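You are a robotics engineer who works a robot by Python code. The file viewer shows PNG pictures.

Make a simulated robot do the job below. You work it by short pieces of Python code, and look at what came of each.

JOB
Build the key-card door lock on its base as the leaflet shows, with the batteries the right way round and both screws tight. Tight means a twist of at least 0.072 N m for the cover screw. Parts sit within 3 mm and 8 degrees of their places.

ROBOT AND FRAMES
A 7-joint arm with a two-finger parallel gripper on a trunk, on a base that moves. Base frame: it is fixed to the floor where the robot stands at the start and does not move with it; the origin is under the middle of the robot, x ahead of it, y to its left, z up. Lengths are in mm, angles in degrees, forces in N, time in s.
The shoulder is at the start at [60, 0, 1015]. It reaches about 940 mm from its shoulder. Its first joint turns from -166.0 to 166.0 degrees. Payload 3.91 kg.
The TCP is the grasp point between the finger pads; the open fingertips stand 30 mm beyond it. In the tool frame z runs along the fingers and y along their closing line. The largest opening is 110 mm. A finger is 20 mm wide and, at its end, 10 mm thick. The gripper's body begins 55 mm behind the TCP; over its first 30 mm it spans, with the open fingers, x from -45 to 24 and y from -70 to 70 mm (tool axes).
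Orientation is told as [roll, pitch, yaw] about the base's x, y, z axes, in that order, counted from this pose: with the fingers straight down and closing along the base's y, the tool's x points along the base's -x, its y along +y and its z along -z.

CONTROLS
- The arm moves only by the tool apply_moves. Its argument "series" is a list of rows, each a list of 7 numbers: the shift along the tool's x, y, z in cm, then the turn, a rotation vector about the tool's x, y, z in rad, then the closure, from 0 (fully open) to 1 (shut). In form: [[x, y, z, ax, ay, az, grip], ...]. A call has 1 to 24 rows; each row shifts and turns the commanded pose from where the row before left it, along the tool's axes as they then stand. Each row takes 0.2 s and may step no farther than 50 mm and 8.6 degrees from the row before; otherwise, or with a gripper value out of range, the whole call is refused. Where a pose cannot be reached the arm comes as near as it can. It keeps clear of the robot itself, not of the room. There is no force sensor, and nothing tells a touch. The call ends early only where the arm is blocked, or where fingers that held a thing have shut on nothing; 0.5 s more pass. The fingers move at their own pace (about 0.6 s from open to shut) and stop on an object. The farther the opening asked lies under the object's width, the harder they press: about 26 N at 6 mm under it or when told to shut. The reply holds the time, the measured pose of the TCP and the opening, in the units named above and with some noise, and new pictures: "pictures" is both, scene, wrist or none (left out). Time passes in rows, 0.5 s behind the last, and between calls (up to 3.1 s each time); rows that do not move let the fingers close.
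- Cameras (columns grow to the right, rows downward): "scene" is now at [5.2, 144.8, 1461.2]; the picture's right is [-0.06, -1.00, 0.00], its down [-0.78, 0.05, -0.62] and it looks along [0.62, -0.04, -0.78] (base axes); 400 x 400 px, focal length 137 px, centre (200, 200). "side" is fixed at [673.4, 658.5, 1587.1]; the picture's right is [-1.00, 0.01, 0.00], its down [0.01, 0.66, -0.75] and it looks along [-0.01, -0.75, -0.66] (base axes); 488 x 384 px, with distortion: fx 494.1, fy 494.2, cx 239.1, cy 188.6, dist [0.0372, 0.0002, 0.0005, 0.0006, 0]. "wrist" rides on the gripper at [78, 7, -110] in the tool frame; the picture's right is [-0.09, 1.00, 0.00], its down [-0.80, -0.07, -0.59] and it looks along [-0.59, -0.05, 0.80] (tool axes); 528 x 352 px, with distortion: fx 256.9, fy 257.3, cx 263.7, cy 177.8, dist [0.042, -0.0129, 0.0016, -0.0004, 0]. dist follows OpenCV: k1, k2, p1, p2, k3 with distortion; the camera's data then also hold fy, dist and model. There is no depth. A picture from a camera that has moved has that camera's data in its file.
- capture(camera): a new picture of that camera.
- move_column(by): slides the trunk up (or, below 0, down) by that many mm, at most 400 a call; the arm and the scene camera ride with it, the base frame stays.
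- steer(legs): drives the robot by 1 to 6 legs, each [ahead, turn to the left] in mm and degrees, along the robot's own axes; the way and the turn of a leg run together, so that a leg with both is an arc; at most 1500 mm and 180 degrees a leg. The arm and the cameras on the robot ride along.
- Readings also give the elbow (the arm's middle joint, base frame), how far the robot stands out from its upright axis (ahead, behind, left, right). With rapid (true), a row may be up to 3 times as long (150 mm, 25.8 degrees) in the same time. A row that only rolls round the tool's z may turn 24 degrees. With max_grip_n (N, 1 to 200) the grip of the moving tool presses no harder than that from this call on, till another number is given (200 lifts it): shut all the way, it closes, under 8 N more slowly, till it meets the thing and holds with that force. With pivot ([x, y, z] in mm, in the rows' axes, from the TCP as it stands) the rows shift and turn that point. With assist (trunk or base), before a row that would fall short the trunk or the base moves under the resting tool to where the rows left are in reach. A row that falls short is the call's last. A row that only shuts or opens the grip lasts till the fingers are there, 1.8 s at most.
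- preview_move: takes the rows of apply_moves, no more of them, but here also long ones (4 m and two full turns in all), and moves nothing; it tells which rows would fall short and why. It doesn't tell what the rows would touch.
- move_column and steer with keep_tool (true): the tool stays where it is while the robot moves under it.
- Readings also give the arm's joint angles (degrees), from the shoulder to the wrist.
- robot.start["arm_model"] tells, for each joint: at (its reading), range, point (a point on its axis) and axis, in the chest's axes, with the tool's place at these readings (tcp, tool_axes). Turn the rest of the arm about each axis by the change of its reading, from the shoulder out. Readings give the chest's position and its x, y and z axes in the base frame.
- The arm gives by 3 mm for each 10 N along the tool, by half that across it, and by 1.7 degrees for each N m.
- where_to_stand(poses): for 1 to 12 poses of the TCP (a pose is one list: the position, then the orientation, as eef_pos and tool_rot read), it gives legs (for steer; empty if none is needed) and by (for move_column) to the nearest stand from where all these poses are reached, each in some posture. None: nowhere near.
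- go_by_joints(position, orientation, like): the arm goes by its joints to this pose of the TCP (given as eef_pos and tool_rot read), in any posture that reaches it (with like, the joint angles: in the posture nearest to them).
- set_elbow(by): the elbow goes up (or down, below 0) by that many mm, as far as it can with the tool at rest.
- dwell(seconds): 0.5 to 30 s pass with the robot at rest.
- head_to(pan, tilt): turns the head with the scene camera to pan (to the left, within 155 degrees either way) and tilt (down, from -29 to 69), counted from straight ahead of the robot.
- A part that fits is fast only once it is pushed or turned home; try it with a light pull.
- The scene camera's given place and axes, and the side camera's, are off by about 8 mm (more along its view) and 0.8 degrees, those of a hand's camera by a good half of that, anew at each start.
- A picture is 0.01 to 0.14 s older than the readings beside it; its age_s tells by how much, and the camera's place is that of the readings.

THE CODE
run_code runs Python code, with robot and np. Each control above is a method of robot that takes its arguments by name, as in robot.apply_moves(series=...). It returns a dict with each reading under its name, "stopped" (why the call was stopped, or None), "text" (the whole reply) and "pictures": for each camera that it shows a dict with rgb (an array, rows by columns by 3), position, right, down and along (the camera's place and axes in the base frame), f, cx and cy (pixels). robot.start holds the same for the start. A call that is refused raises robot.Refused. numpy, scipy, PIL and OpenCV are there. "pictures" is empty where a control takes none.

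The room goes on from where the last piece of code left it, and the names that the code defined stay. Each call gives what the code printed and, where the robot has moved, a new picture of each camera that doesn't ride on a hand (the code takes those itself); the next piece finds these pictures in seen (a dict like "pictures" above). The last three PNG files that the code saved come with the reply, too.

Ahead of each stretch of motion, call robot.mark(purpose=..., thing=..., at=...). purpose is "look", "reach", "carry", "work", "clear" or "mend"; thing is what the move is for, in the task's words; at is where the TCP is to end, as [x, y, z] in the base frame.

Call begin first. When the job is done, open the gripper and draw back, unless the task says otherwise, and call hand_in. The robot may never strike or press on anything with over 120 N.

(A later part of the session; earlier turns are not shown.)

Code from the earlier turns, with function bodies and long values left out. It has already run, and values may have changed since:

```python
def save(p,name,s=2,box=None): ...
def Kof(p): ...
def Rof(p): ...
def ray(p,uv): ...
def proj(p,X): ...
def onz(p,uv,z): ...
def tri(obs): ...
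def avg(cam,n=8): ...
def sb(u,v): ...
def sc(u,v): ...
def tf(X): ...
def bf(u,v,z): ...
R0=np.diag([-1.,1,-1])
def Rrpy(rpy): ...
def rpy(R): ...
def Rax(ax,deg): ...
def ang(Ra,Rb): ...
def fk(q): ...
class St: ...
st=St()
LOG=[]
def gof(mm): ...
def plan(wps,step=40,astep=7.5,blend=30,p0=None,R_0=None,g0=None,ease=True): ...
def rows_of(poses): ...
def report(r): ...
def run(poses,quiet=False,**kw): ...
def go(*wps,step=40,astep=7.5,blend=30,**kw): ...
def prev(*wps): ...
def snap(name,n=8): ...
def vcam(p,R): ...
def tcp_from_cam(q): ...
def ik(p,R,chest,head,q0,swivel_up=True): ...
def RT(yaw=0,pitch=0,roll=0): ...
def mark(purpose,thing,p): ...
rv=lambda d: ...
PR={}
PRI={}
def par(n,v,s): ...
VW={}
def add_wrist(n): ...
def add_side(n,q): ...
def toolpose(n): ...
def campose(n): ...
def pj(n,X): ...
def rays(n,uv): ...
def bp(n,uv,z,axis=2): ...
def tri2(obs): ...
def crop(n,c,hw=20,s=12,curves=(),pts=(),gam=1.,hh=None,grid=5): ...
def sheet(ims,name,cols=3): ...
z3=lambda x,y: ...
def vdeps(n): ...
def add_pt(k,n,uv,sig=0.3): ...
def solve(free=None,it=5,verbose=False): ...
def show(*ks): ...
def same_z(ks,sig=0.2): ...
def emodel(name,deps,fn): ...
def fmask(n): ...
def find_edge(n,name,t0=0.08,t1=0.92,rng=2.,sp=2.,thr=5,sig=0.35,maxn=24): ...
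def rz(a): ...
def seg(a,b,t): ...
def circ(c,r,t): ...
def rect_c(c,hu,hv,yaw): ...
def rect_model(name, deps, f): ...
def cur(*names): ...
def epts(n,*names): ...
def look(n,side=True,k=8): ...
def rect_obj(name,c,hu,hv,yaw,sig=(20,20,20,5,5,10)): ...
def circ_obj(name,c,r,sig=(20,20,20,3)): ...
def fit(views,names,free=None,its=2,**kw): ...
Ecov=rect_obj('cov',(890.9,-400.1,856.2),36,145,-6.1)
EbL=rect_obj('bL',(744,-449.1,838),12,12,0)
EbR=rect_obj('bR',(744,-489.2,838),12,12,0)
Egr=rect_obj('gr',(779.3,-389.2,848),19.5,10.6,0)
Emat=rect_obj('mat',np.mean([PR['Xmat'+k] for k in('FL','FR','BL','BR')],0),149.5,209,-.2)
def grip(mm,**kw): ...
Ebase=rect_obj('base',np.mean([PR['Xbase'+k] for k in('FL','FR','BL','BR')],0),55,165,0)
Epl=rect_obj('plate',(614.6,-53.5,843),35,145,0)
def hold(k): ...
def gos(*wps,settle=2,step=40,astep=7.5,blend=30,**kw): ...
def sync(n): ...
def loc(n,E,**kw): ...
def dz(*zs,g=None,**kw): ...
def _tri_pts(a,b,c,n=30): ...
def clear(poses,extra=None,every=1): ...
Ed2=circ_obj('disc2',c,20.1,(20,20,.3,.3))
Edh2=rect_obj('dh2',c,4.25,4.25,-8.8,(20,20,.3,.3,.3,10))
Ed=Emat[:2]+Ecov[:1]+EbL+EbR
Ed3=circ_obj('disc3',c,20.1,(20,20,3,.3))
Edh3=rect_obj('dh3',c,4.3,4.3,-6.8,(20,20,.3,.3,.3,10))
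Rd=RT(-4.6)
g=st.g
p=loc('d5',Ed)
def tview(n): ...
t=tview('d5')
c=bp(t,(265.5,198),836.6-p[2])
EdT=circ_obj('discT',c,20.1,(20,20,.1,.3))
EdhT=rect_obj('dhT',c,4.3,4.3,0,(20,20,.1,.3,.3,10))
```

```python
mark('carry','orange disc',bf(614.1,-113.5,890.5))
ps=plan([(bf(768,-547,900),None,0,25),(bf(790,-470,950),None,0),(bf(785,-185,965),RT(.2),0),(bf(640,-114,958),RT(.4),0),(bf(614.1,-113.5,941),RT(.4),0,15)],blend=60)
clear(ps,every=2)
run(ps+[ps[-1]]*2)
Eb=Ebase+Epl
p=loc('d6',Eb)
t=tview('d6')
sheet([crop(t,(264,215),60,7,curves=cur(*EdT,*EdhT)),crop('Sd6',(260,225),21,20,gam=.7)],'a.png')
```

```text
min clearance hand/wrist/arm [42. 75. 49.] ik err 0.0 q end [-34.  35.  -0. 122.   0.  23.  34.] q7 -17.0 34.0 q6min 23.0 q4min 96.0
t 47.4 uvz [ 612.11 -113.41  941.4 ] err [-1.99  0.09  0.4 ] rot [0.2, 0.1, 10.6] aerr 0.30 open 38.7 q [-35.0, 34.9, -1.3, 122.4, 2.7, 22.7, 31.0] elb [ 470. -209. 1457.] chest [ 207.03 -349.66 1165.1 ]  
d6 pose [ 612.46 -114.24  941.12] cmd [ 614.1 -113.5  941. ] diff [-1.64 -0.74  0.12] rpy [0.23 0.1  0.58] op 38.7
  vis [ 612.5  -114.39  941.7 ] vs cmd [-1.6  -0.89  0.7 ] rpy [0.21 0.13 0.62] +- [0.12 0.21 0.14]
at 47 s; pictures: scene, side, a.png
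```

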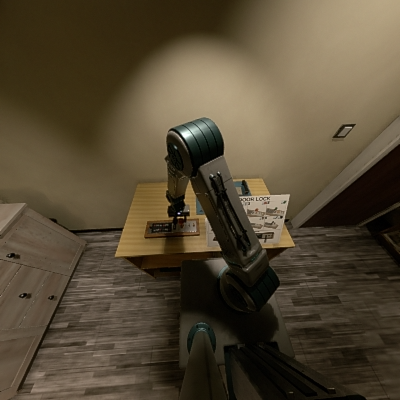

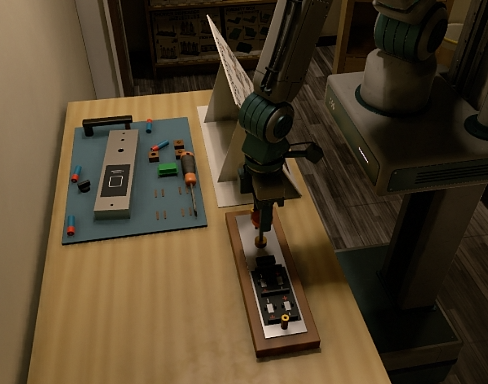

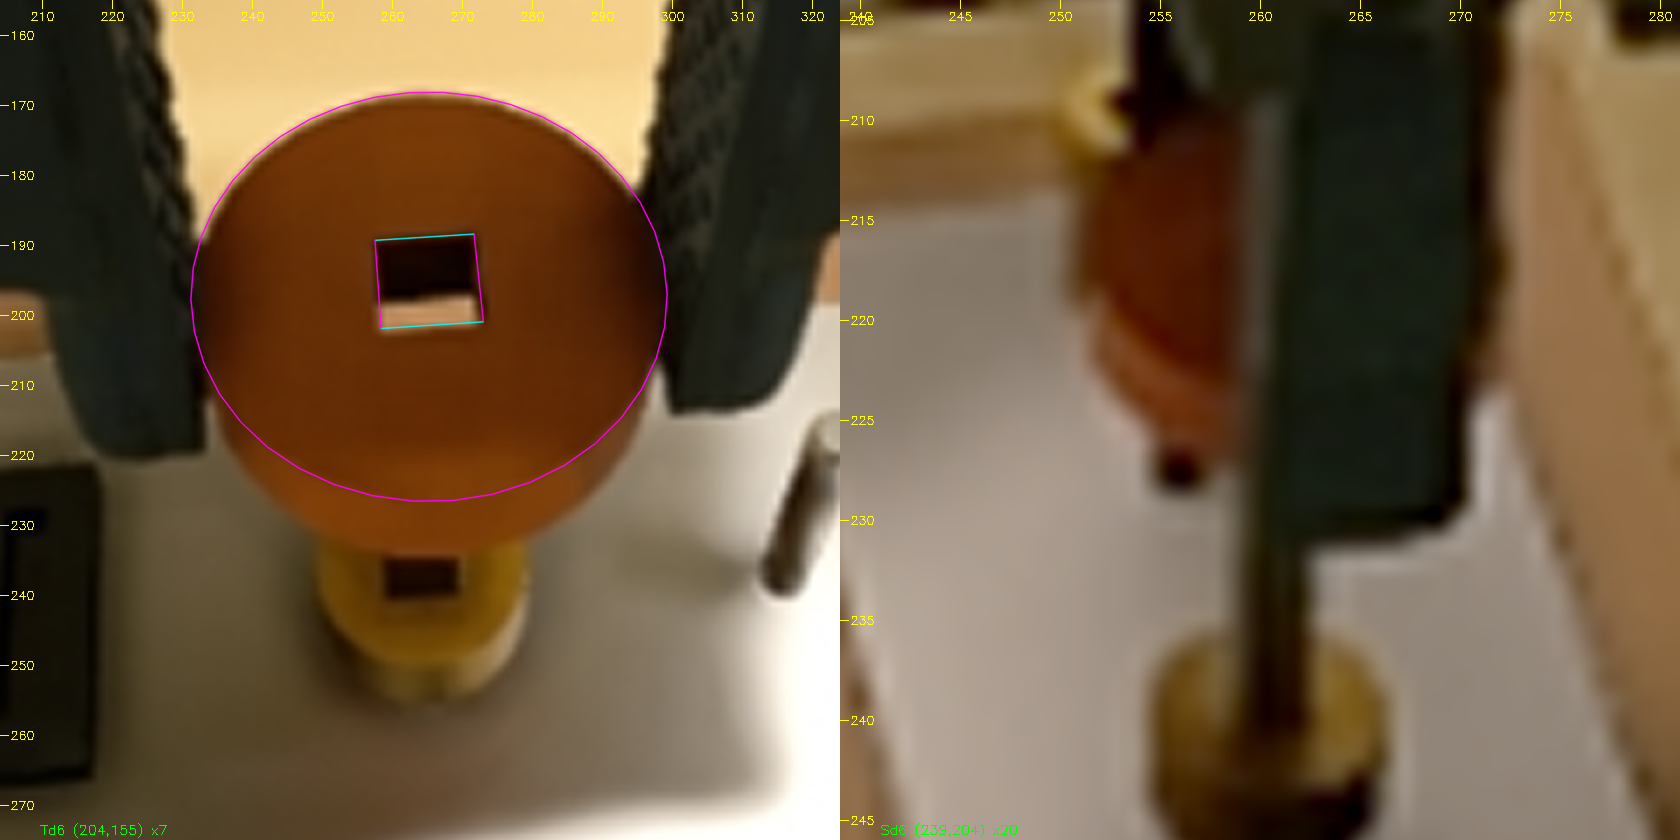

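```python
def held(n,off): p,R=toolpose(n); return p+R@R0@np.array(off,float)
def nudge(*ds,R=None,g=None,**kw):
    p=st.p.copy();ps=[]
    for d in ds: p=p+bf(*d);ps.append((p,st.R if R is None else R,st.g if g is None else gof(g)))
    return run(ps,**kw)
nudge((1.1,.4,-4),(0,0,-1.7),(0,0,0))
p=loc('d7',Eb);print(held('d7',(.5,-.1,-33.5))-PR['Xsp2'])
sheet([crop('d7',(264,215),40,10,gam=.7,curves=[rect_c(PR['Xsp2'],4,4,0)]),crop('Sd7',(260,225),20,20,gam=.7)],'a.png')
```

```text
t 48.2 uvz [ 613.52 -112.85  934.3 ] err [-1.68  0.25 -1.  ] rot [0.2, 0.1, 10.6] aerr 0.30 open 38.7 q [-35.0, 35.9, -1.3, 122.1, 2.8, 22.1, 31.0] elb [ 475. -206. 1453.] chest [ 207.13 -349.68 1165.1 ]  
d7 pose [ 613.98 -113.06  934.02] cmd [ 615.2 -113.1  935.3] diff [-1.22  0.04 -1.28] rpy [0.19 0.14 0.61] op 38.7
  vis [ 613.44 -113.19  935.11] vs cmd [-1.76 -0.09 -0.19] rpy [0.2  0.21 0.63] +- [0.12 0.2  0.14]
[-0.93  0.45  0.95]
at 48 s; pictures: scene, side, a.png
```

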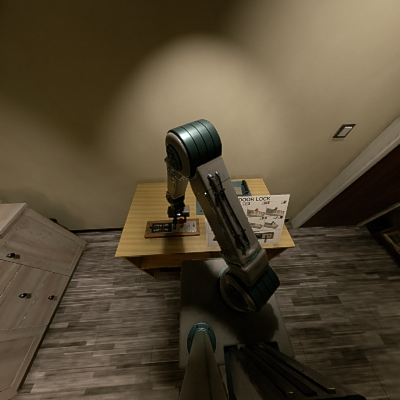

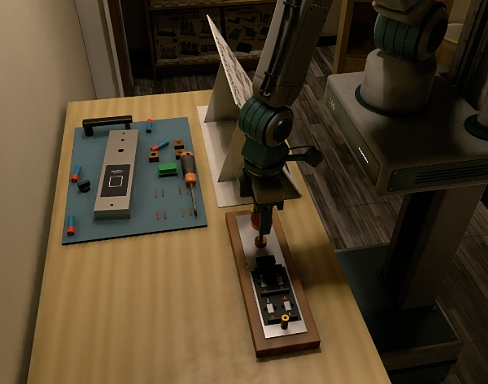

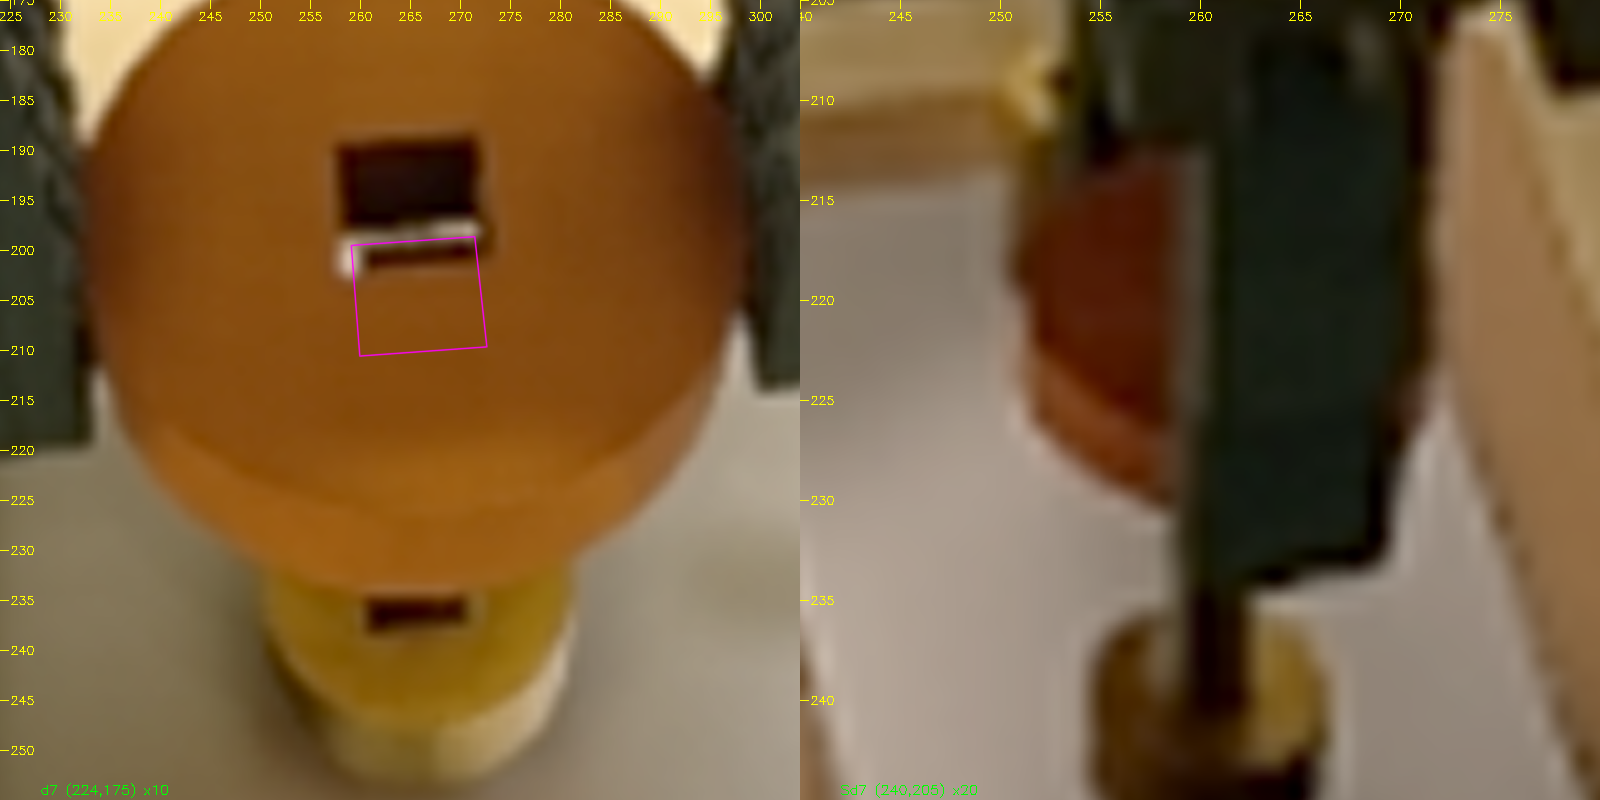

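```python
t=tview('d7')
for z in(-21.46,-31.5,-33.5): print(z,pj(t,[(.57+4.32,0,z),(.57-20.1,0,z)]).ravel())
im=VW['d7']['img'].astype(float).mean(2)
print(im[186:204,262:270].mean(1).round()); print(VW['d6']['img'].astype(float).mean(2)[186:204,262:270].mean(1).round())
print(im[200,255:276].round())
print(VW['d5']['img'].astype(float)[222:240,262:270,0].mean(1).round())
```

```text
-21.46 [264.35 188.91 268.37 226.38]
-31.5 [264.38 197.5  268.19 233.79]
-33.5 [264.39 199.11 268.16 235.18]
[58. 59. 57. 25.  8.  7.  7.  6.  5.  4.  3. 17. 58. 62. 19. 18. 49. 51.]
[ 58.  58.  56.  26.  10.   9.   9.   8.   8.   7.   5.  24.  88. 140. 141. 138.  77.  47.]
[ 52.  52.  57.  99. 149.  80.  33.  26.  24.  19.  22.  17.  15.  15.  12.   9.  14.  21.  31.  50.  51.]
[254. 254. 253. 254. 251. 159. 136. 139. 134. 129. 125. 112. 112. 152. 141. 138. 138. 138.]
at 48 s; pictures: none, as the robot has not moved
```

```python
mark('work','orange disc',bf(614.1,-113.5,888.5))
nudge((.7,-.5,-1),(0,0,-2),(0,0,-3),(0,0,-4))
p=loc('d8',Eb);print(held('d8',(.5,-.1,-31.5))-PR['Xsp2'])
sheet([crop('d8',(264,215),40,10,gam=.7,curves=[rect_c(PR['Xsp2'],4,4,0)]),crop('Sd8',(260,225),20,20,gam=.7)],'a.png')
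```

```text
t 49.4 uvz [ 615.15 -114.56  923.7 ] err [-0.75 -0.96 -1.6 ] rot [0.2, 0.1, 10.6] aerr 0.30 open 38.7 q [-34.7, 37.4, -1.2, 122.1, 2.8, 20.6, 30.7] elb [ 483. -202. 1444.] chest [ 207.24 -349.6  1165.1 ]  
d8 pose [ 615.11 -114.35  923.42] cmd [ 615.9 -113.6  925.3] diff [-0.79 -0.75 -1.88] rpy [0.21 0.14 0.58] op 38.7
  vis [ 614.62 -115.49  922.77] vs cmd [-1.28 -1.89 -2.53] rpy [0.07 0.23 0.53] +- [0.1 0.2 0.2]
[ 0.25 -1.93 -9.39]
at 49 s; pictures: scene, side, a.png
```

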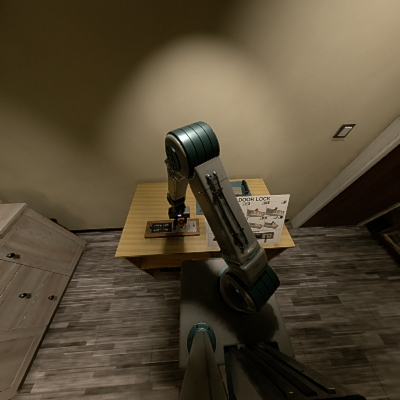

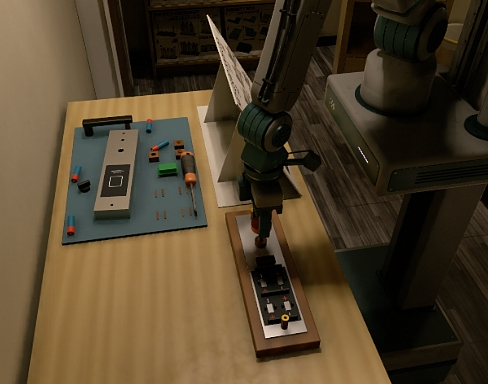

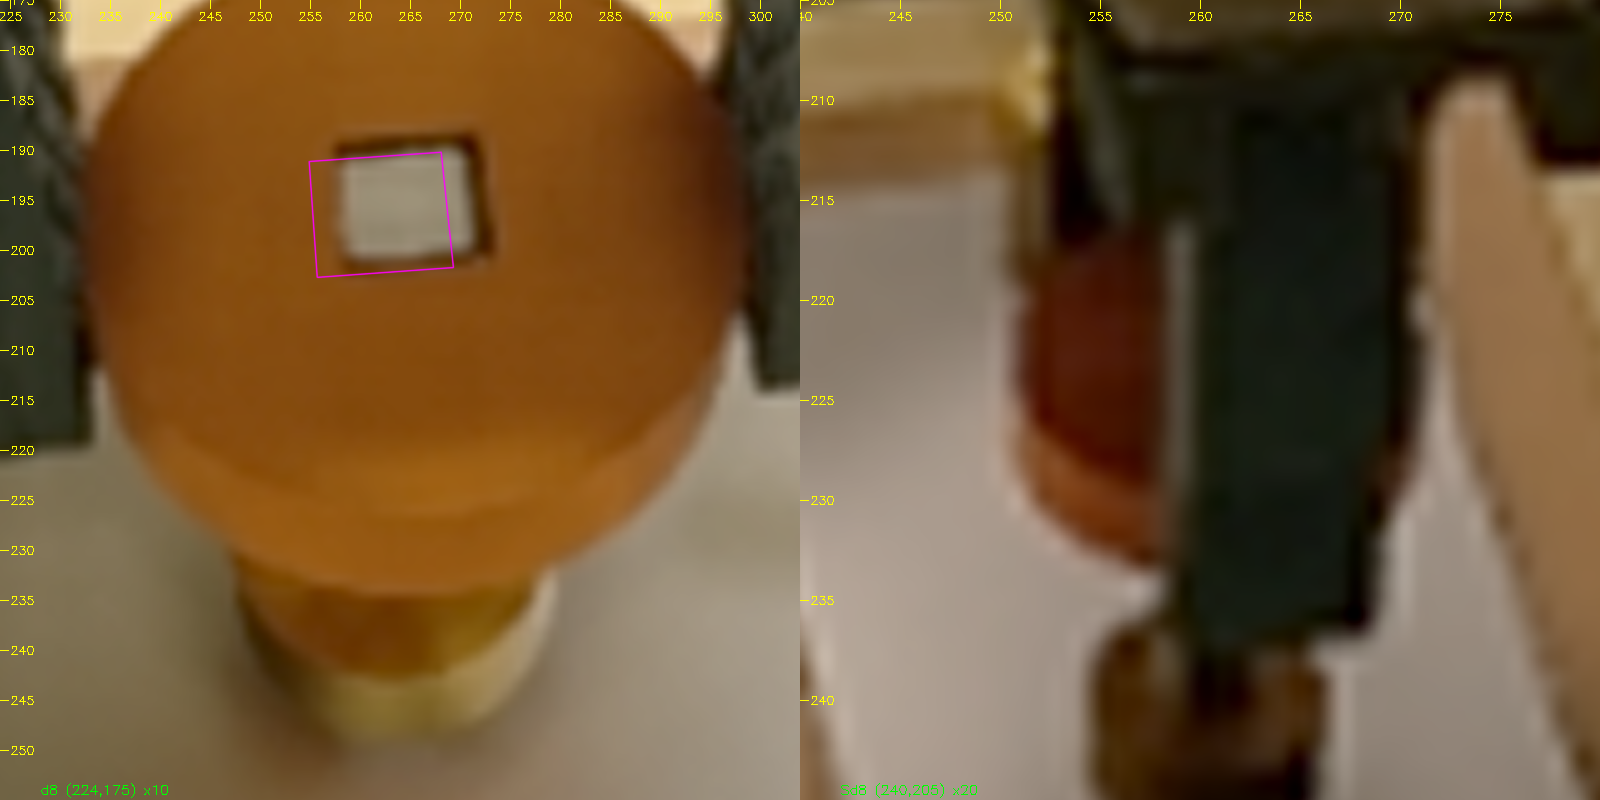

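```python
nudge((-.3,1.3,-4),(0,0,-9),(0,0,-9),(0,0,-8),(0,0,-5),(0,0,-4),(0,0,0))
p=loc('d9',Eb);print(held('d9',(.5,-.1,-31.5)))
sheet([crop('d9',(264,200),50,8,gam=.7,curves=[rect_c(PR['Xsp2'],4,4,0)]),crop('Sd9',(260,230),20,20,gam=.7)],'a.png')
```

```text
t 50.8 uvz [ 613.12 -112.27  890.3 ] err [-2.48  0.03  4.  ] rot [0.2, 0.0, 10.6] aerr 0.28 open 38.7 q [-34.8, 42.5, -1.0, 121.0, 3.1, 16.5, 30.8] elb [ 500. -187. 1419.] chest [ 206.25 -350.03 1165.4 ]  
d9 pose [ 613.17 -112.6   889.91] cmd [ 615.6 -112.3  886.3] diff [-2.43 -0.3   3.61] rpy [0.17 0.02 0.58] op 38.7
  vis [ 613.21 -112.91  889.7 ] vs cmd [-2.39 -0.61  3.4 ] rpy [0.07 0.1  0.6 ] +- [0.07 0.18 0.17]
[ 613.66 -112.97  858.2 ]
at 51 s; pictures: scene, side, a.png
```

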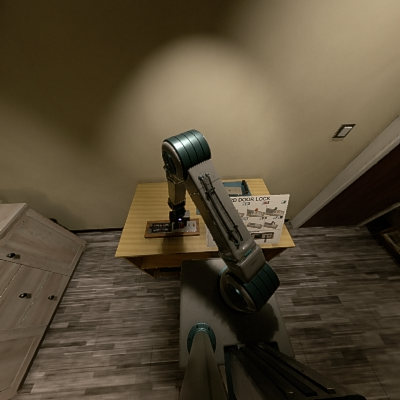

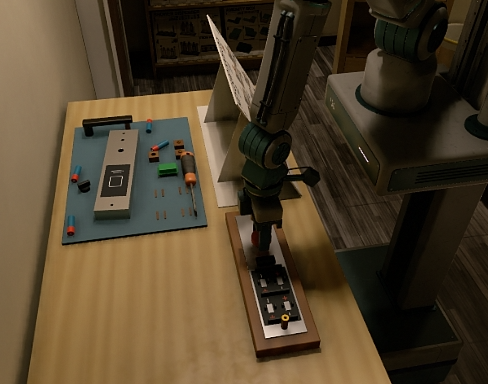

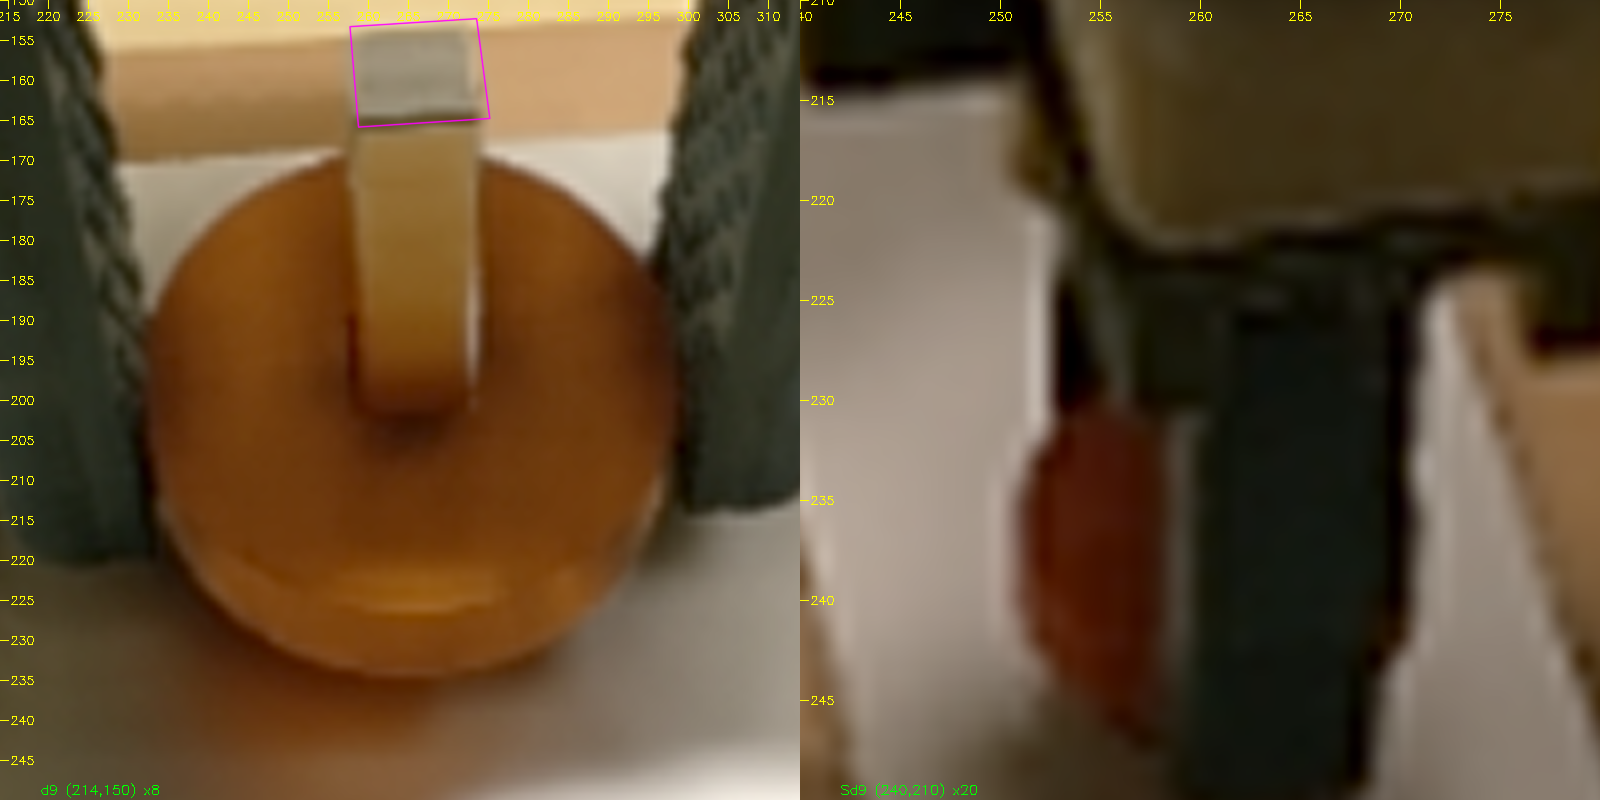

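```python
nudge((0,-.3,-3),(0,0,0));p=loc('d10',Eb,side=False)
nudge((0,0,6),(0,0,3),(0,0,0));p=loc('d11',Eb,side=False)
```

```text
t 51.3 uvz [ 613.12 -112.27  890.1 ] err [-2.48  0.33  6.8 ] rot [0.4, 0.0, 10.6] aerr 0.45 open 38.8 q [-34.8, 42.6, -0.9, 120.9, 3.1, 16.4, 30.8] elb [ 502. -189. 1420.] chest [ 206.55 -351.2  1164.9 ]  
d10 pose [ 613.19 -112.62  889.71] cmd [ 615.6 -112.6  883.3] diff [-2.41 -0.02  6.41] rpy [ 0.31 -0.02  0.58] op 38.8
  vis [ 613.24 -112.98  889.47] vs cmd [-2.36 -0.38  6.17] rpy [0.16 0.05 0.61] +- [0.07 0.18 0.17]
t 52.0 uvz [ 614.02 -112.94  891.3 ] err [-1.58 -0.34 -1.  ] rot [0.2, 0.3, 10.6] aerr 0.41 open 38.3 q [-34.7, 42.2, -0.9, 121.0, 3.1, 16.8, 30.7] elb [ 500. -189. 1423.] chest [ 207.02 -348.54 1166.1 ]  
d11 pose [ 614.59 -112.72  890.86] cmd [ 615.6 -112.6  892.3] diff [-1.01 -0.12 -1.44] rpy [0.25 0.2  0.61] op 38.3
  vis [ 614.33 -112.79  891.42] vs cmd [-1.27 -0.19 -0.88] rpy [0.19 0.22 0.63] +- [0.07 0.18 0.17]
at 52 s; pictures: scene, side
```

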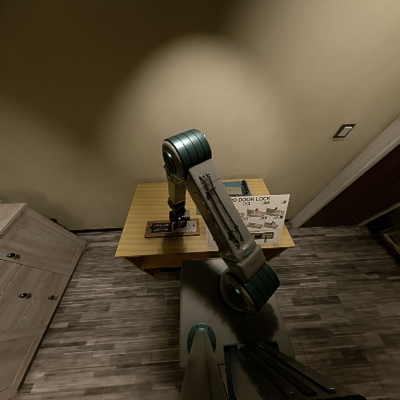

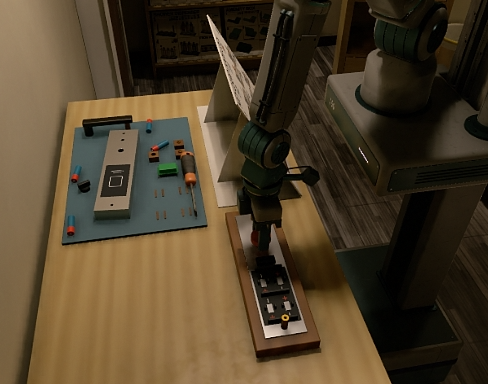

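```python
sheet([crop(n,(264,195),50,8,gam=.7,curves=[rect_c(PR['Xsp2'],4,4,0),pj('Td5',cur('discT')[0])]) for n in('d10','d11')],'a.png')
for l in LOG[-14:]: print(l[3]['time_s'],tf(np.array(l[3]['eef_pos'])-l[0]),tf(np.array(l[3]['chest axes'][2]))*1e4)
```

```text
33.3 [0.82 0.26 5.8 ] [   -7.59    -2.72 10000.  ]
34.1 [ 1.46  2.18 -0.7 ] [   -1.8      1.33 10000.  ]
34.5 [ 1.16 -0.71  0.4 ] [   -2.78     1.51 10000.  ]
35.1 [ 2.75 -0.28 -0.5 ] [   -1.62     2.32 10000.  ]
36.2 [ 1.4  -1.42  0.2 ] [    1.16     0.81 10000.  ]
39.6 [-4.12 -4.34  0.2 ] [    0.64    -2.14 10000.  ]
41.3 [-0.98 -1.71  0.7 ] [    1.16     0.81 10000.  ]
43.0 [-2.3   1.21  1.5 ] [   -2.61     2.49 10000.  ]
47.4 [-1.99  0.09  0.4 ] [    1.33     1.8  10000.  ]
48.2 [-1.68  0.25 -1.  ] [    1.33     1.8  10000.  ]
49.4 [-0.75 -0.96 -1.6 ] [    3.48     2.43 10000.  ]
50.8 [-2.48  0.03  4.  ] [   -6.43    -1.91 10000.  ]
51.3 [-2.48  0.33  6.8 ] [  -11.24    -6.14 10000.  ]
52.0 [-1.58 -0.34 -1.  ] [   -0.81     1.16 10000.  ]
at 52 s; pictures: a.png
```

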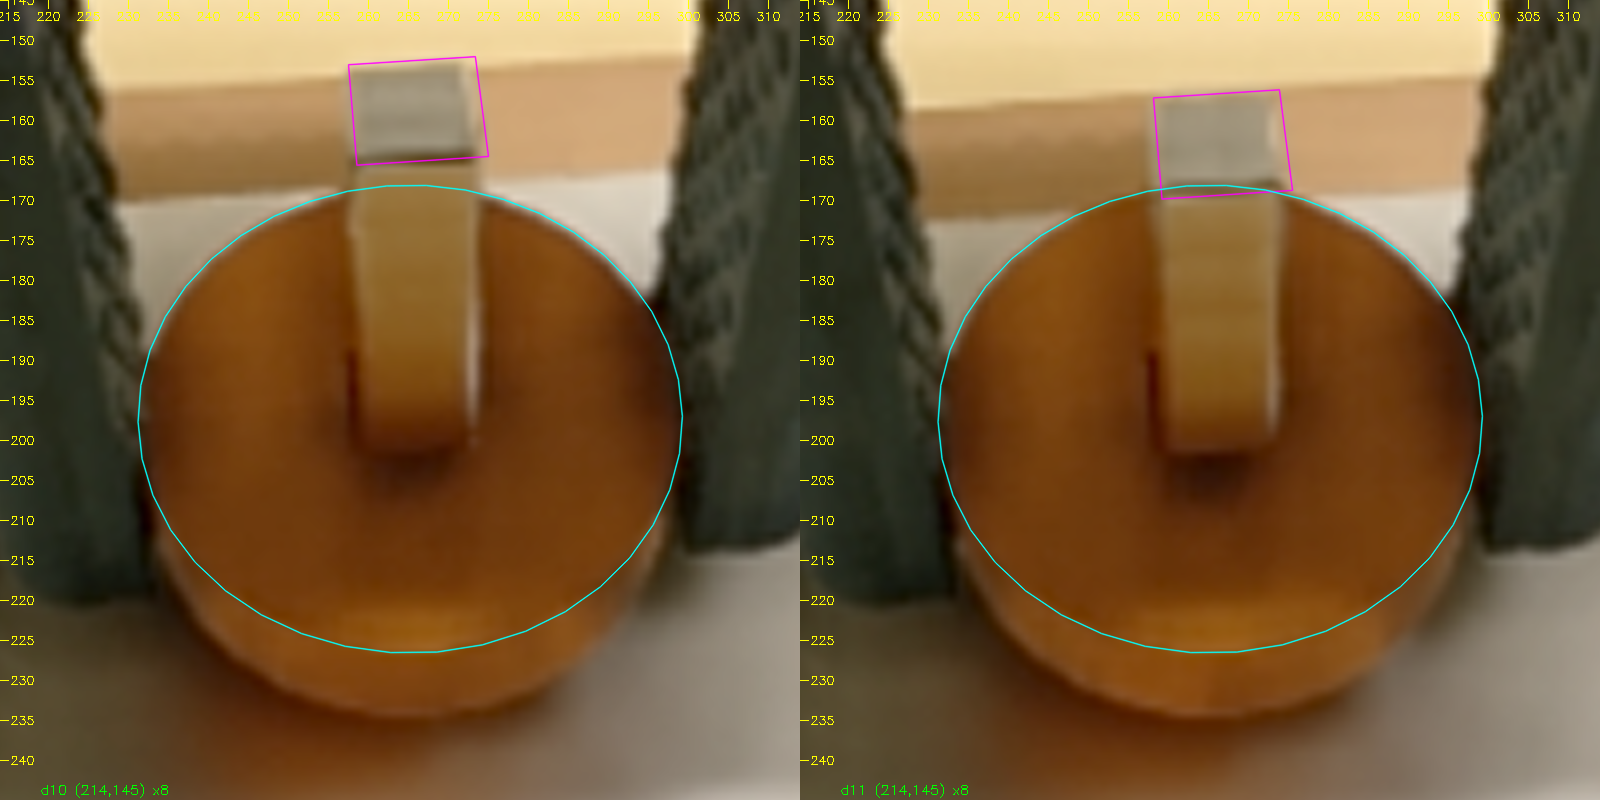

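```python
def tilt(): print('  tilt',(tf(np.array(st.last['chest axes'][2]))*1e4)[:2].round())
nudge((0,0,-5),(0,0,-5),(0,0,-3),(0,0,0));p=loc('d12',Eb,side=False);tilt()
nudge((0,0,8),(0,0,5),(0,0,0));p=loc('d13',Eb,side=False);tilt()
sheet([crop(n,(264,195),50,8,gam=.7,curves=[rect_c(PR['Xsp2'],4,4,0),pj('Td5',cur('discT')[0])]) for n in('d12','d13')],'a.png')
```

```text
t 52.9 uvz [ 614.68 -112.04  886.6 ] err [-0.92  0.56  7.3 ] rot [0.3, 0.0, 10.6] aerr 0.36 open 38.6 q [-34.7, 43.0, -0.9, 120.7, 3.1, 16.2, 30.7] elb [ 504. -185. 1418.] chest [ 204.15 -350.98 1164.8 ]  
d12 pose [ 614.67 -112.06  886.81] cmd [ 615.6 -112.6  879.3] diff [-0.93  0.54  7.51] rpy [ 0.26 -0.05  0.65] op 38.6
  vis [ 614.47 -112.74  887.26] vs cmd [-1.13 -0.14  7.96] rpy [0.18 0.   0.62] +- [0.06 0.18 0.16]
  tilt [-9. -5.]
t 53.7 uvz [ 614.58 -112.02  892.8 ] err [-1.02  0.58  0.5 ] rot [0.2, 0.2, 10.6] aerr 0.35 open 38.6 q [-34.7, 42.1, -0.9, 121.0, 3.1, 16.9, 30.7] elb [ 500. -190. 1420.] chest [ 205.95 -350.59 1165.  ]  
d13 pose [ 615.17 -112.38  892.67] cmd [ 615.6 -112.6  892.3] diff [-0.43  0.22  0.37] rpy [0.18 0.16 0.59] op 38.6
  vis [ 614.9  -112.6   891.86] vs cmd [-0.7  -0.   -0.44] rpy [0.07 0.22 0.51] +- [0.07 0.19 0.18]
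  tilt [-1.  1.]
at 54 s; pictures: scene, side, a.png
```

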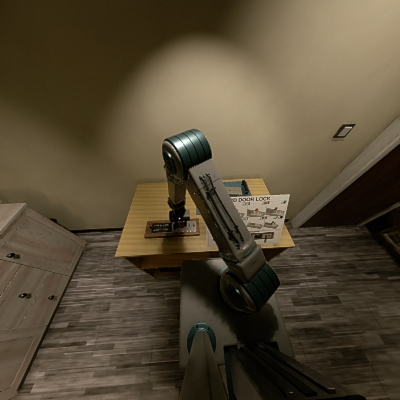

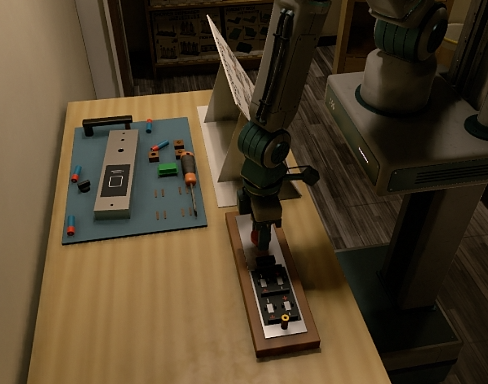

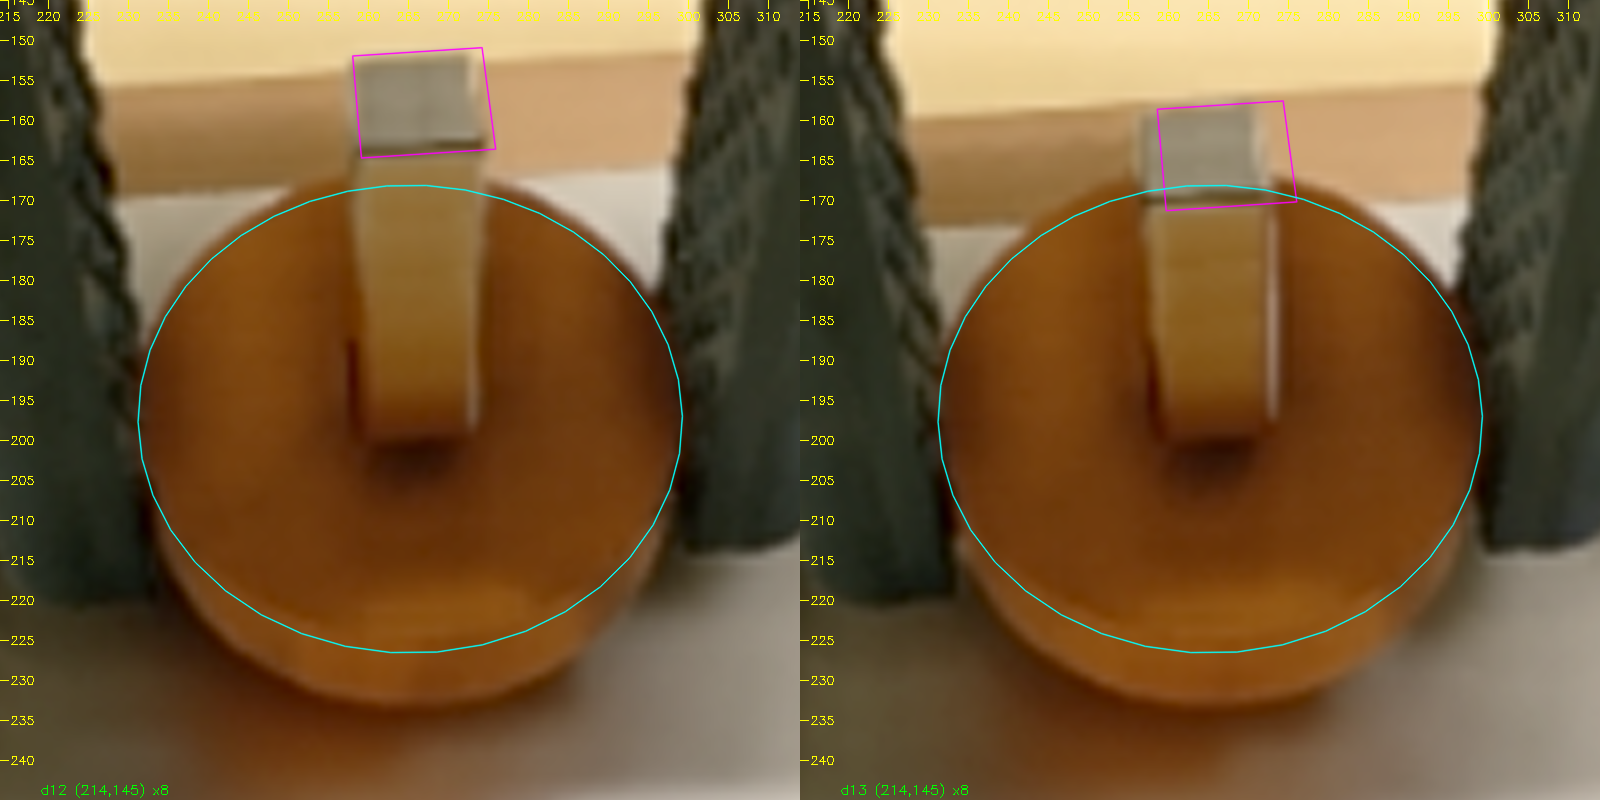

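```python
mark('clear','orange disc',bf(655,-105,965))
p0=st.p+bf(0,-.8,-5.8)
run([(p0,st.R,1.),(p0,st.R,1.),(p0,st.R,gof(47))])
go((bf(615,-113.4,942),RT(),47,25),(bf(655,-105,968),RT(),40))
loc('d14',Eb)
sheet([crop('d14',(230,290),100,7,hh=60,gam=.7)],'a.png')
print(bp('sp2',[(170,341.5),(190,338),(210,336)],843))
print('flange',bp('sp2',[(206.8,250),(203.5,321),(160.3,326.2)],836))
sheet([crop('sp4',PR['gr'][:3],26,16,gam=.6,curves=cur(*Egr)),crop('S0',PR['gr'][:3]-[0,0,10],14,30,gam=.5),crop('d2',(25,250),42,10,gam=.5),crop('Sd14',(264,250),21,20,gam=.5)],'b.png',2)
```

```text
t 54.6 uvz [ 613.76 -113.81  887.1 ] err [-1.84 -0.41  0.6 ] rot [0.2, 0.2, 10.6] aerr 0.35 open 46.9 q [-34.7, 43.0, -0.9, 121.0, 3.2, 16.1, 30.6] elb [ 502. -184. 1418.] chest [ 206.16 -350.53 1165.1 ]  
t 56.3 uvz [ 654.91 -105.02  967.6 ] err [-0.09 -0.02 -0.4 ] rot [0.2, 0.2, 9.9] aerr 0.30 open 39.5 q [-33.5, 35.0, -1.9, 114.6, 2.8, 30.5, 29.9] elb [ 474. -215. 1455.] chest [ 206.16 -350.53 1165.1 ]  
d14 pose [ 655.75 -104.36  967.04] cmd [ 655. -105.  968.] diff [ 0.75  0.64 -0.96] rpy [ 0.16  0.18 -0.1 ] op 39.5
  vis [ 654.57 -104.39  967.02] vs cmd [-0.43  0.61 -0.98] rpy [ 0.16  0.23 -0.09] +- [0.17 0.22 0.12]
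[[ 745.61 -385.07  843.  ]
 [ 746.24 -397.17  843.  ]
 [ 746.11 -409.49  843.  ]]
flange [[ 803.45 -403.59  836.  ]
 [ 755.52 -403.62  836.  ]
 [ 755.28 -375.49  836.  ]]
at 56 s; pictures: scene, side, a.png, b.png
```

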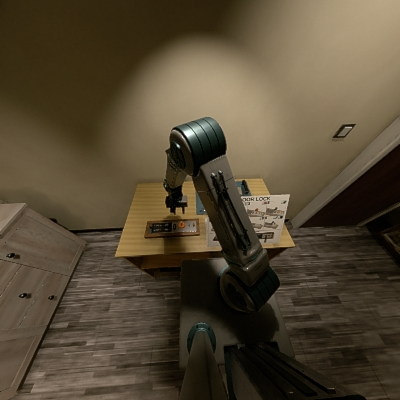

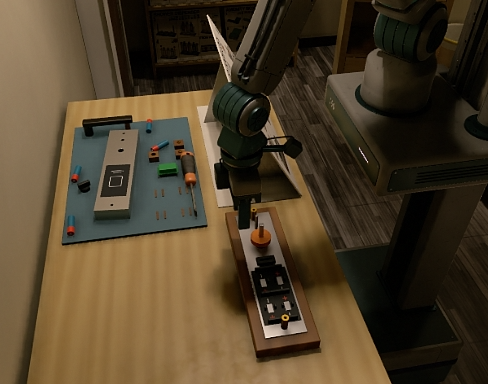

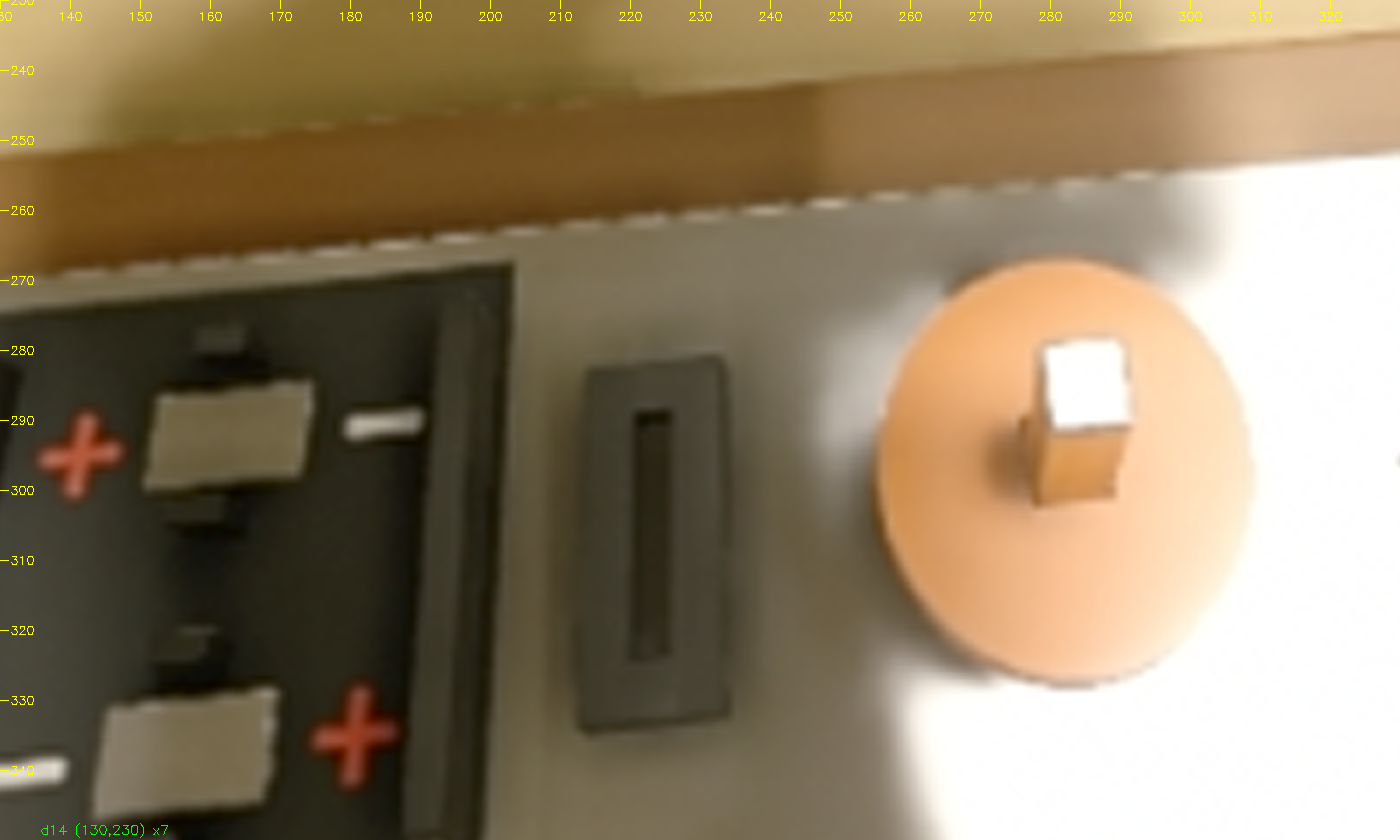

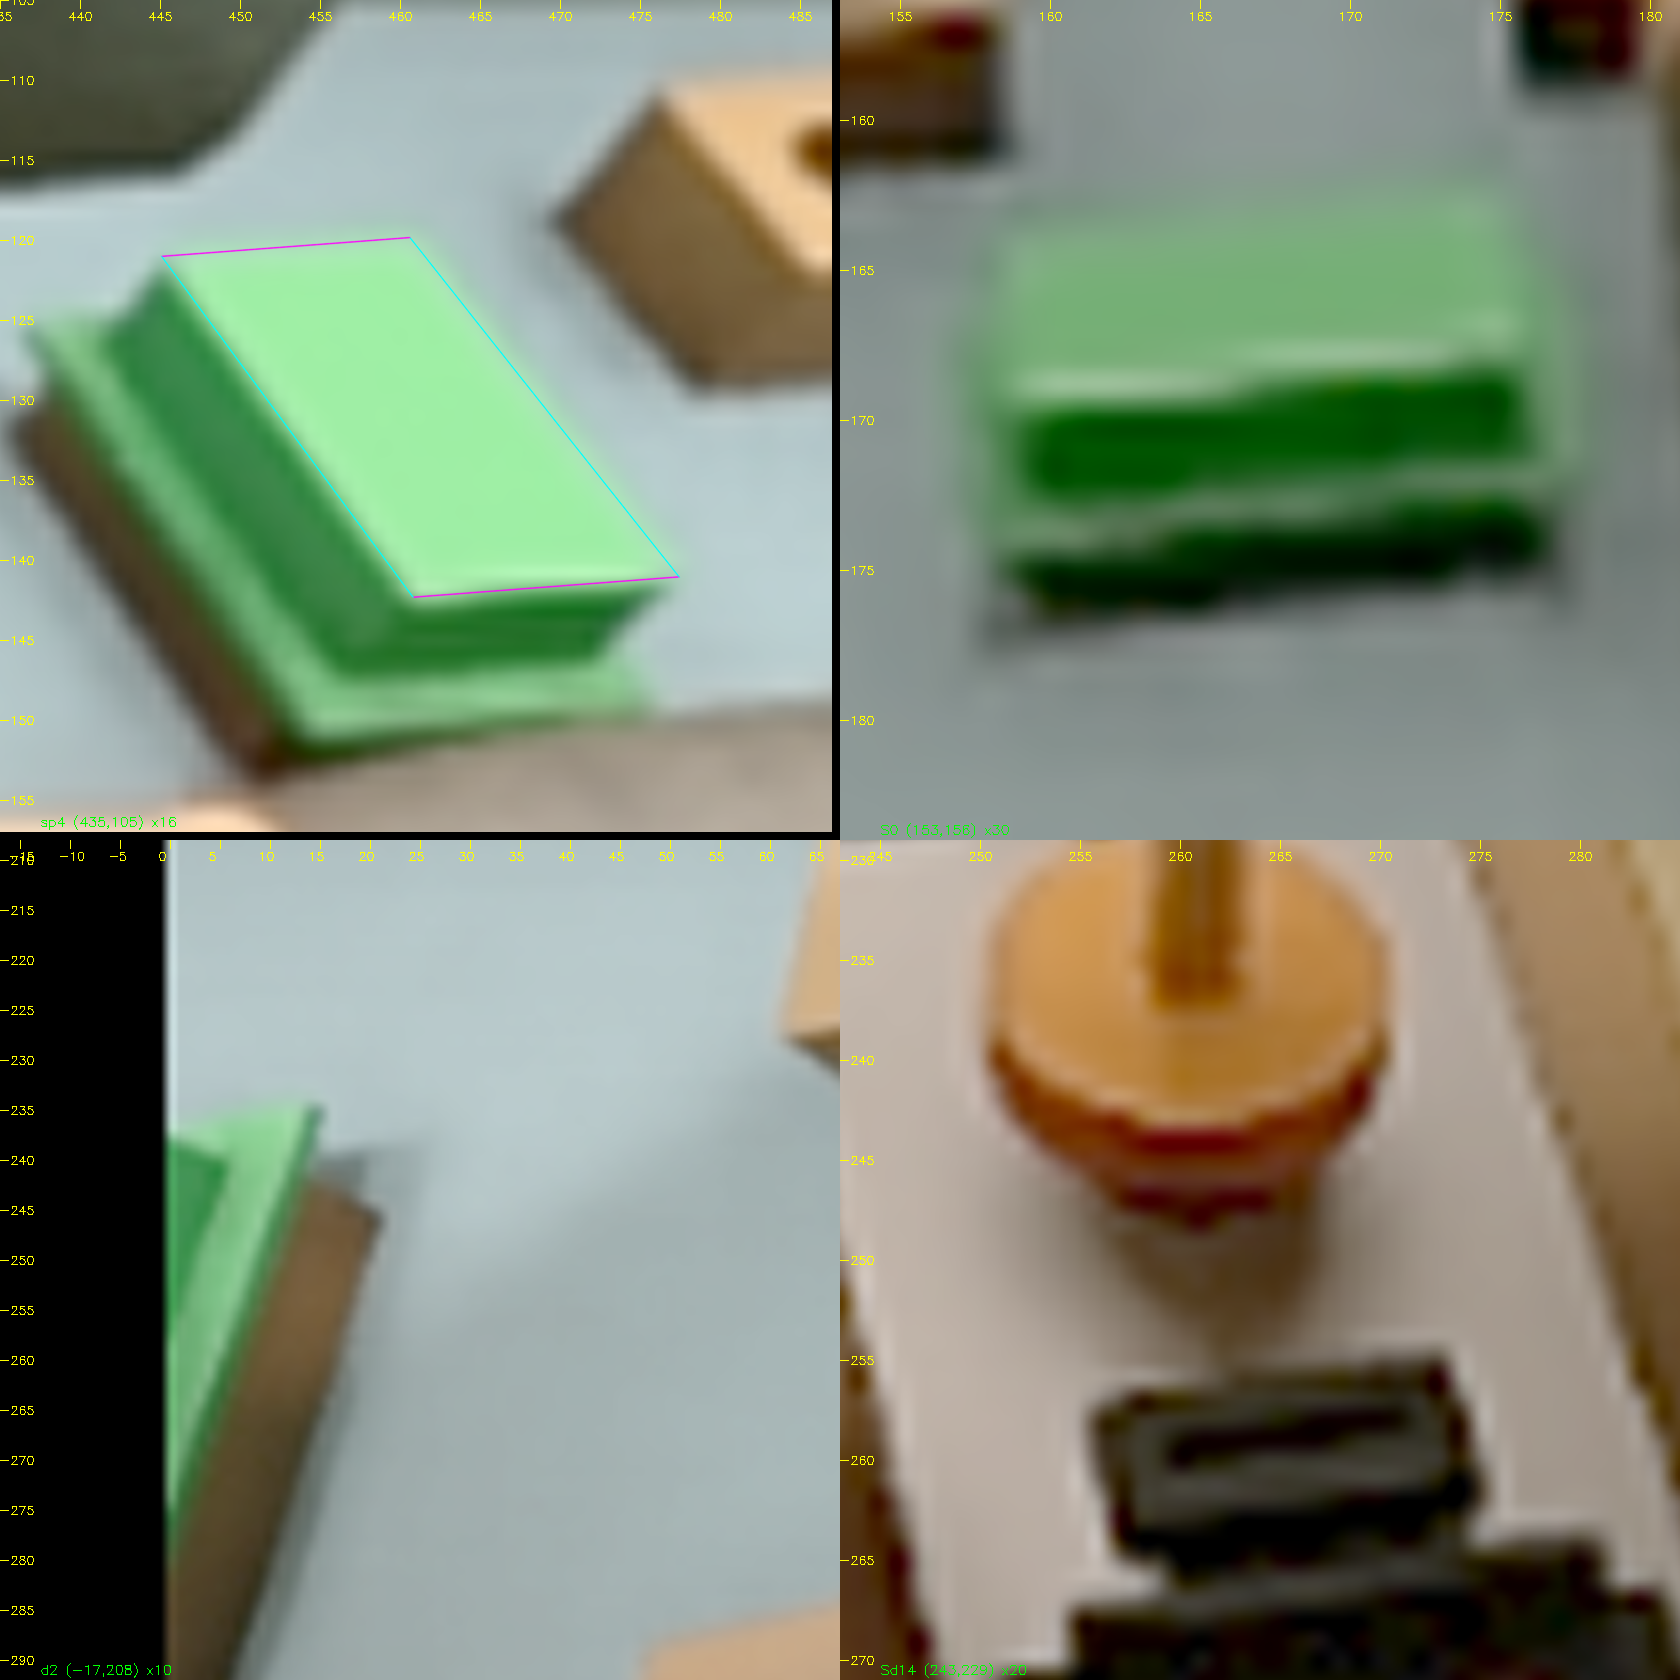

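```python
c=bp('d14',[(223.1,306.3)],853);print(c)
Eslot=rect_obj('slot',c,18,7.5,0);Esl=rect_obj('sl',c,12.3,1.9,0)
for i in range(2):
    for n in('sp4','sp10','d14','S0','Sd14','d6'):
        for k in (Eslot if n[0]!='S' else [Eslot[0],Eslot[1],Eslot[2]]):
            if n[0]!='S' and k in Eslot[:2]: continue
            find_edge(n,k,.15,.85,rng=1.5,thr=3)
    for n in('sp10','d14','sp4'):
        for k in Esl: find_edge(n,k,.2,.8,rng=1,thr=2)
    solve(['slot']);PRI['sl'][0][2]=PR['slot'][2];PRI['sl'][1][2]=.1;solve(['sl'])
show('slot','sl')
Ed4=circ_obj('disc4',(614.5,-113.6,867),20);fit(['d14'],Ed4,free=['disc4'],rng=1.5);find_edge('Sd14','disc4',.5,1,rng=1);solve(['disc4']);show('disc4')
sheet([crop(n,PR['sl'][:3],30,9,gam=.6,curves=cur(*Eslot,*Esl)) for n in('d14','sp10','sp4')],'b.png')
mark('reach','green board',bf(779.4,-389.4,868))
ps=plan([(bf(785,-190,960),None,36),(bf(783,-340,930),None,36),(bf(779.4,-389.4,890),RT(),36,25)],blend=70);clear(ps,every=2)
run(ps+[ps[-1]])
Em2=Emat[:1]+Emat[3:]+Ecov[:1]+EbL+EbR
p=loc('g1',Em2)
sheet([crop('g1',(264,226),120,6,hh=70,curves=cur(*Egr))],'a.png')
```

```text
[613.86 -67.51 853.  ]
slot [614.73 -68.11 848.86  18.39   9.68  -0.2 ] +- [0.15 0.21 0.54 0.2  0.31 0.29]
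sl [614.92 -66.8  848.87  12.63   2.33   0.32] +- [0.08 0.04 0.1  0.07 0.04 0.48]
disc4 [ 614.66 -113.09  868.07   19.99] +- [0.12 0.1  0.5  0.08]
min clearance hand/wrist/arm [47. 83. 70.] ik err 0.0 q end [  5.  49.  -0. 102.   0.  29.  -4.] q7 -4.0 26.0 q6min 29.0 q4min 100.0
t 59.1 uvz [ 778.63 -388.71  889.9 ] err [-0.77  0.69 -0.1 ] rot [0.3, 0.2, 9.9] aerr 0.37 open 36.6 q [4.8, 49.2, 0.1, 102.2, 0.4, 28.8, -4.7] elb [ 580. -378. 1386.] chest [ 206.23 -350.74 1165.1 ]  
g1 pose [ 778.21 -388.51  889.45] cmd [ 779.4 -389.4  890. ] diff [-1.19  0.89 -0.55] rpy [ 0.3   0.16 -0.1 ] op 36.6
  vis [ 778.64 -390.14  889.13] vs cmd [-0.76 -0.74 -0.87] rpy [ 0.64  0.19 -0.03] +- [0.09 0.1  0.09]
at 59 s; pictures: scene, side, b.png, a.png
```

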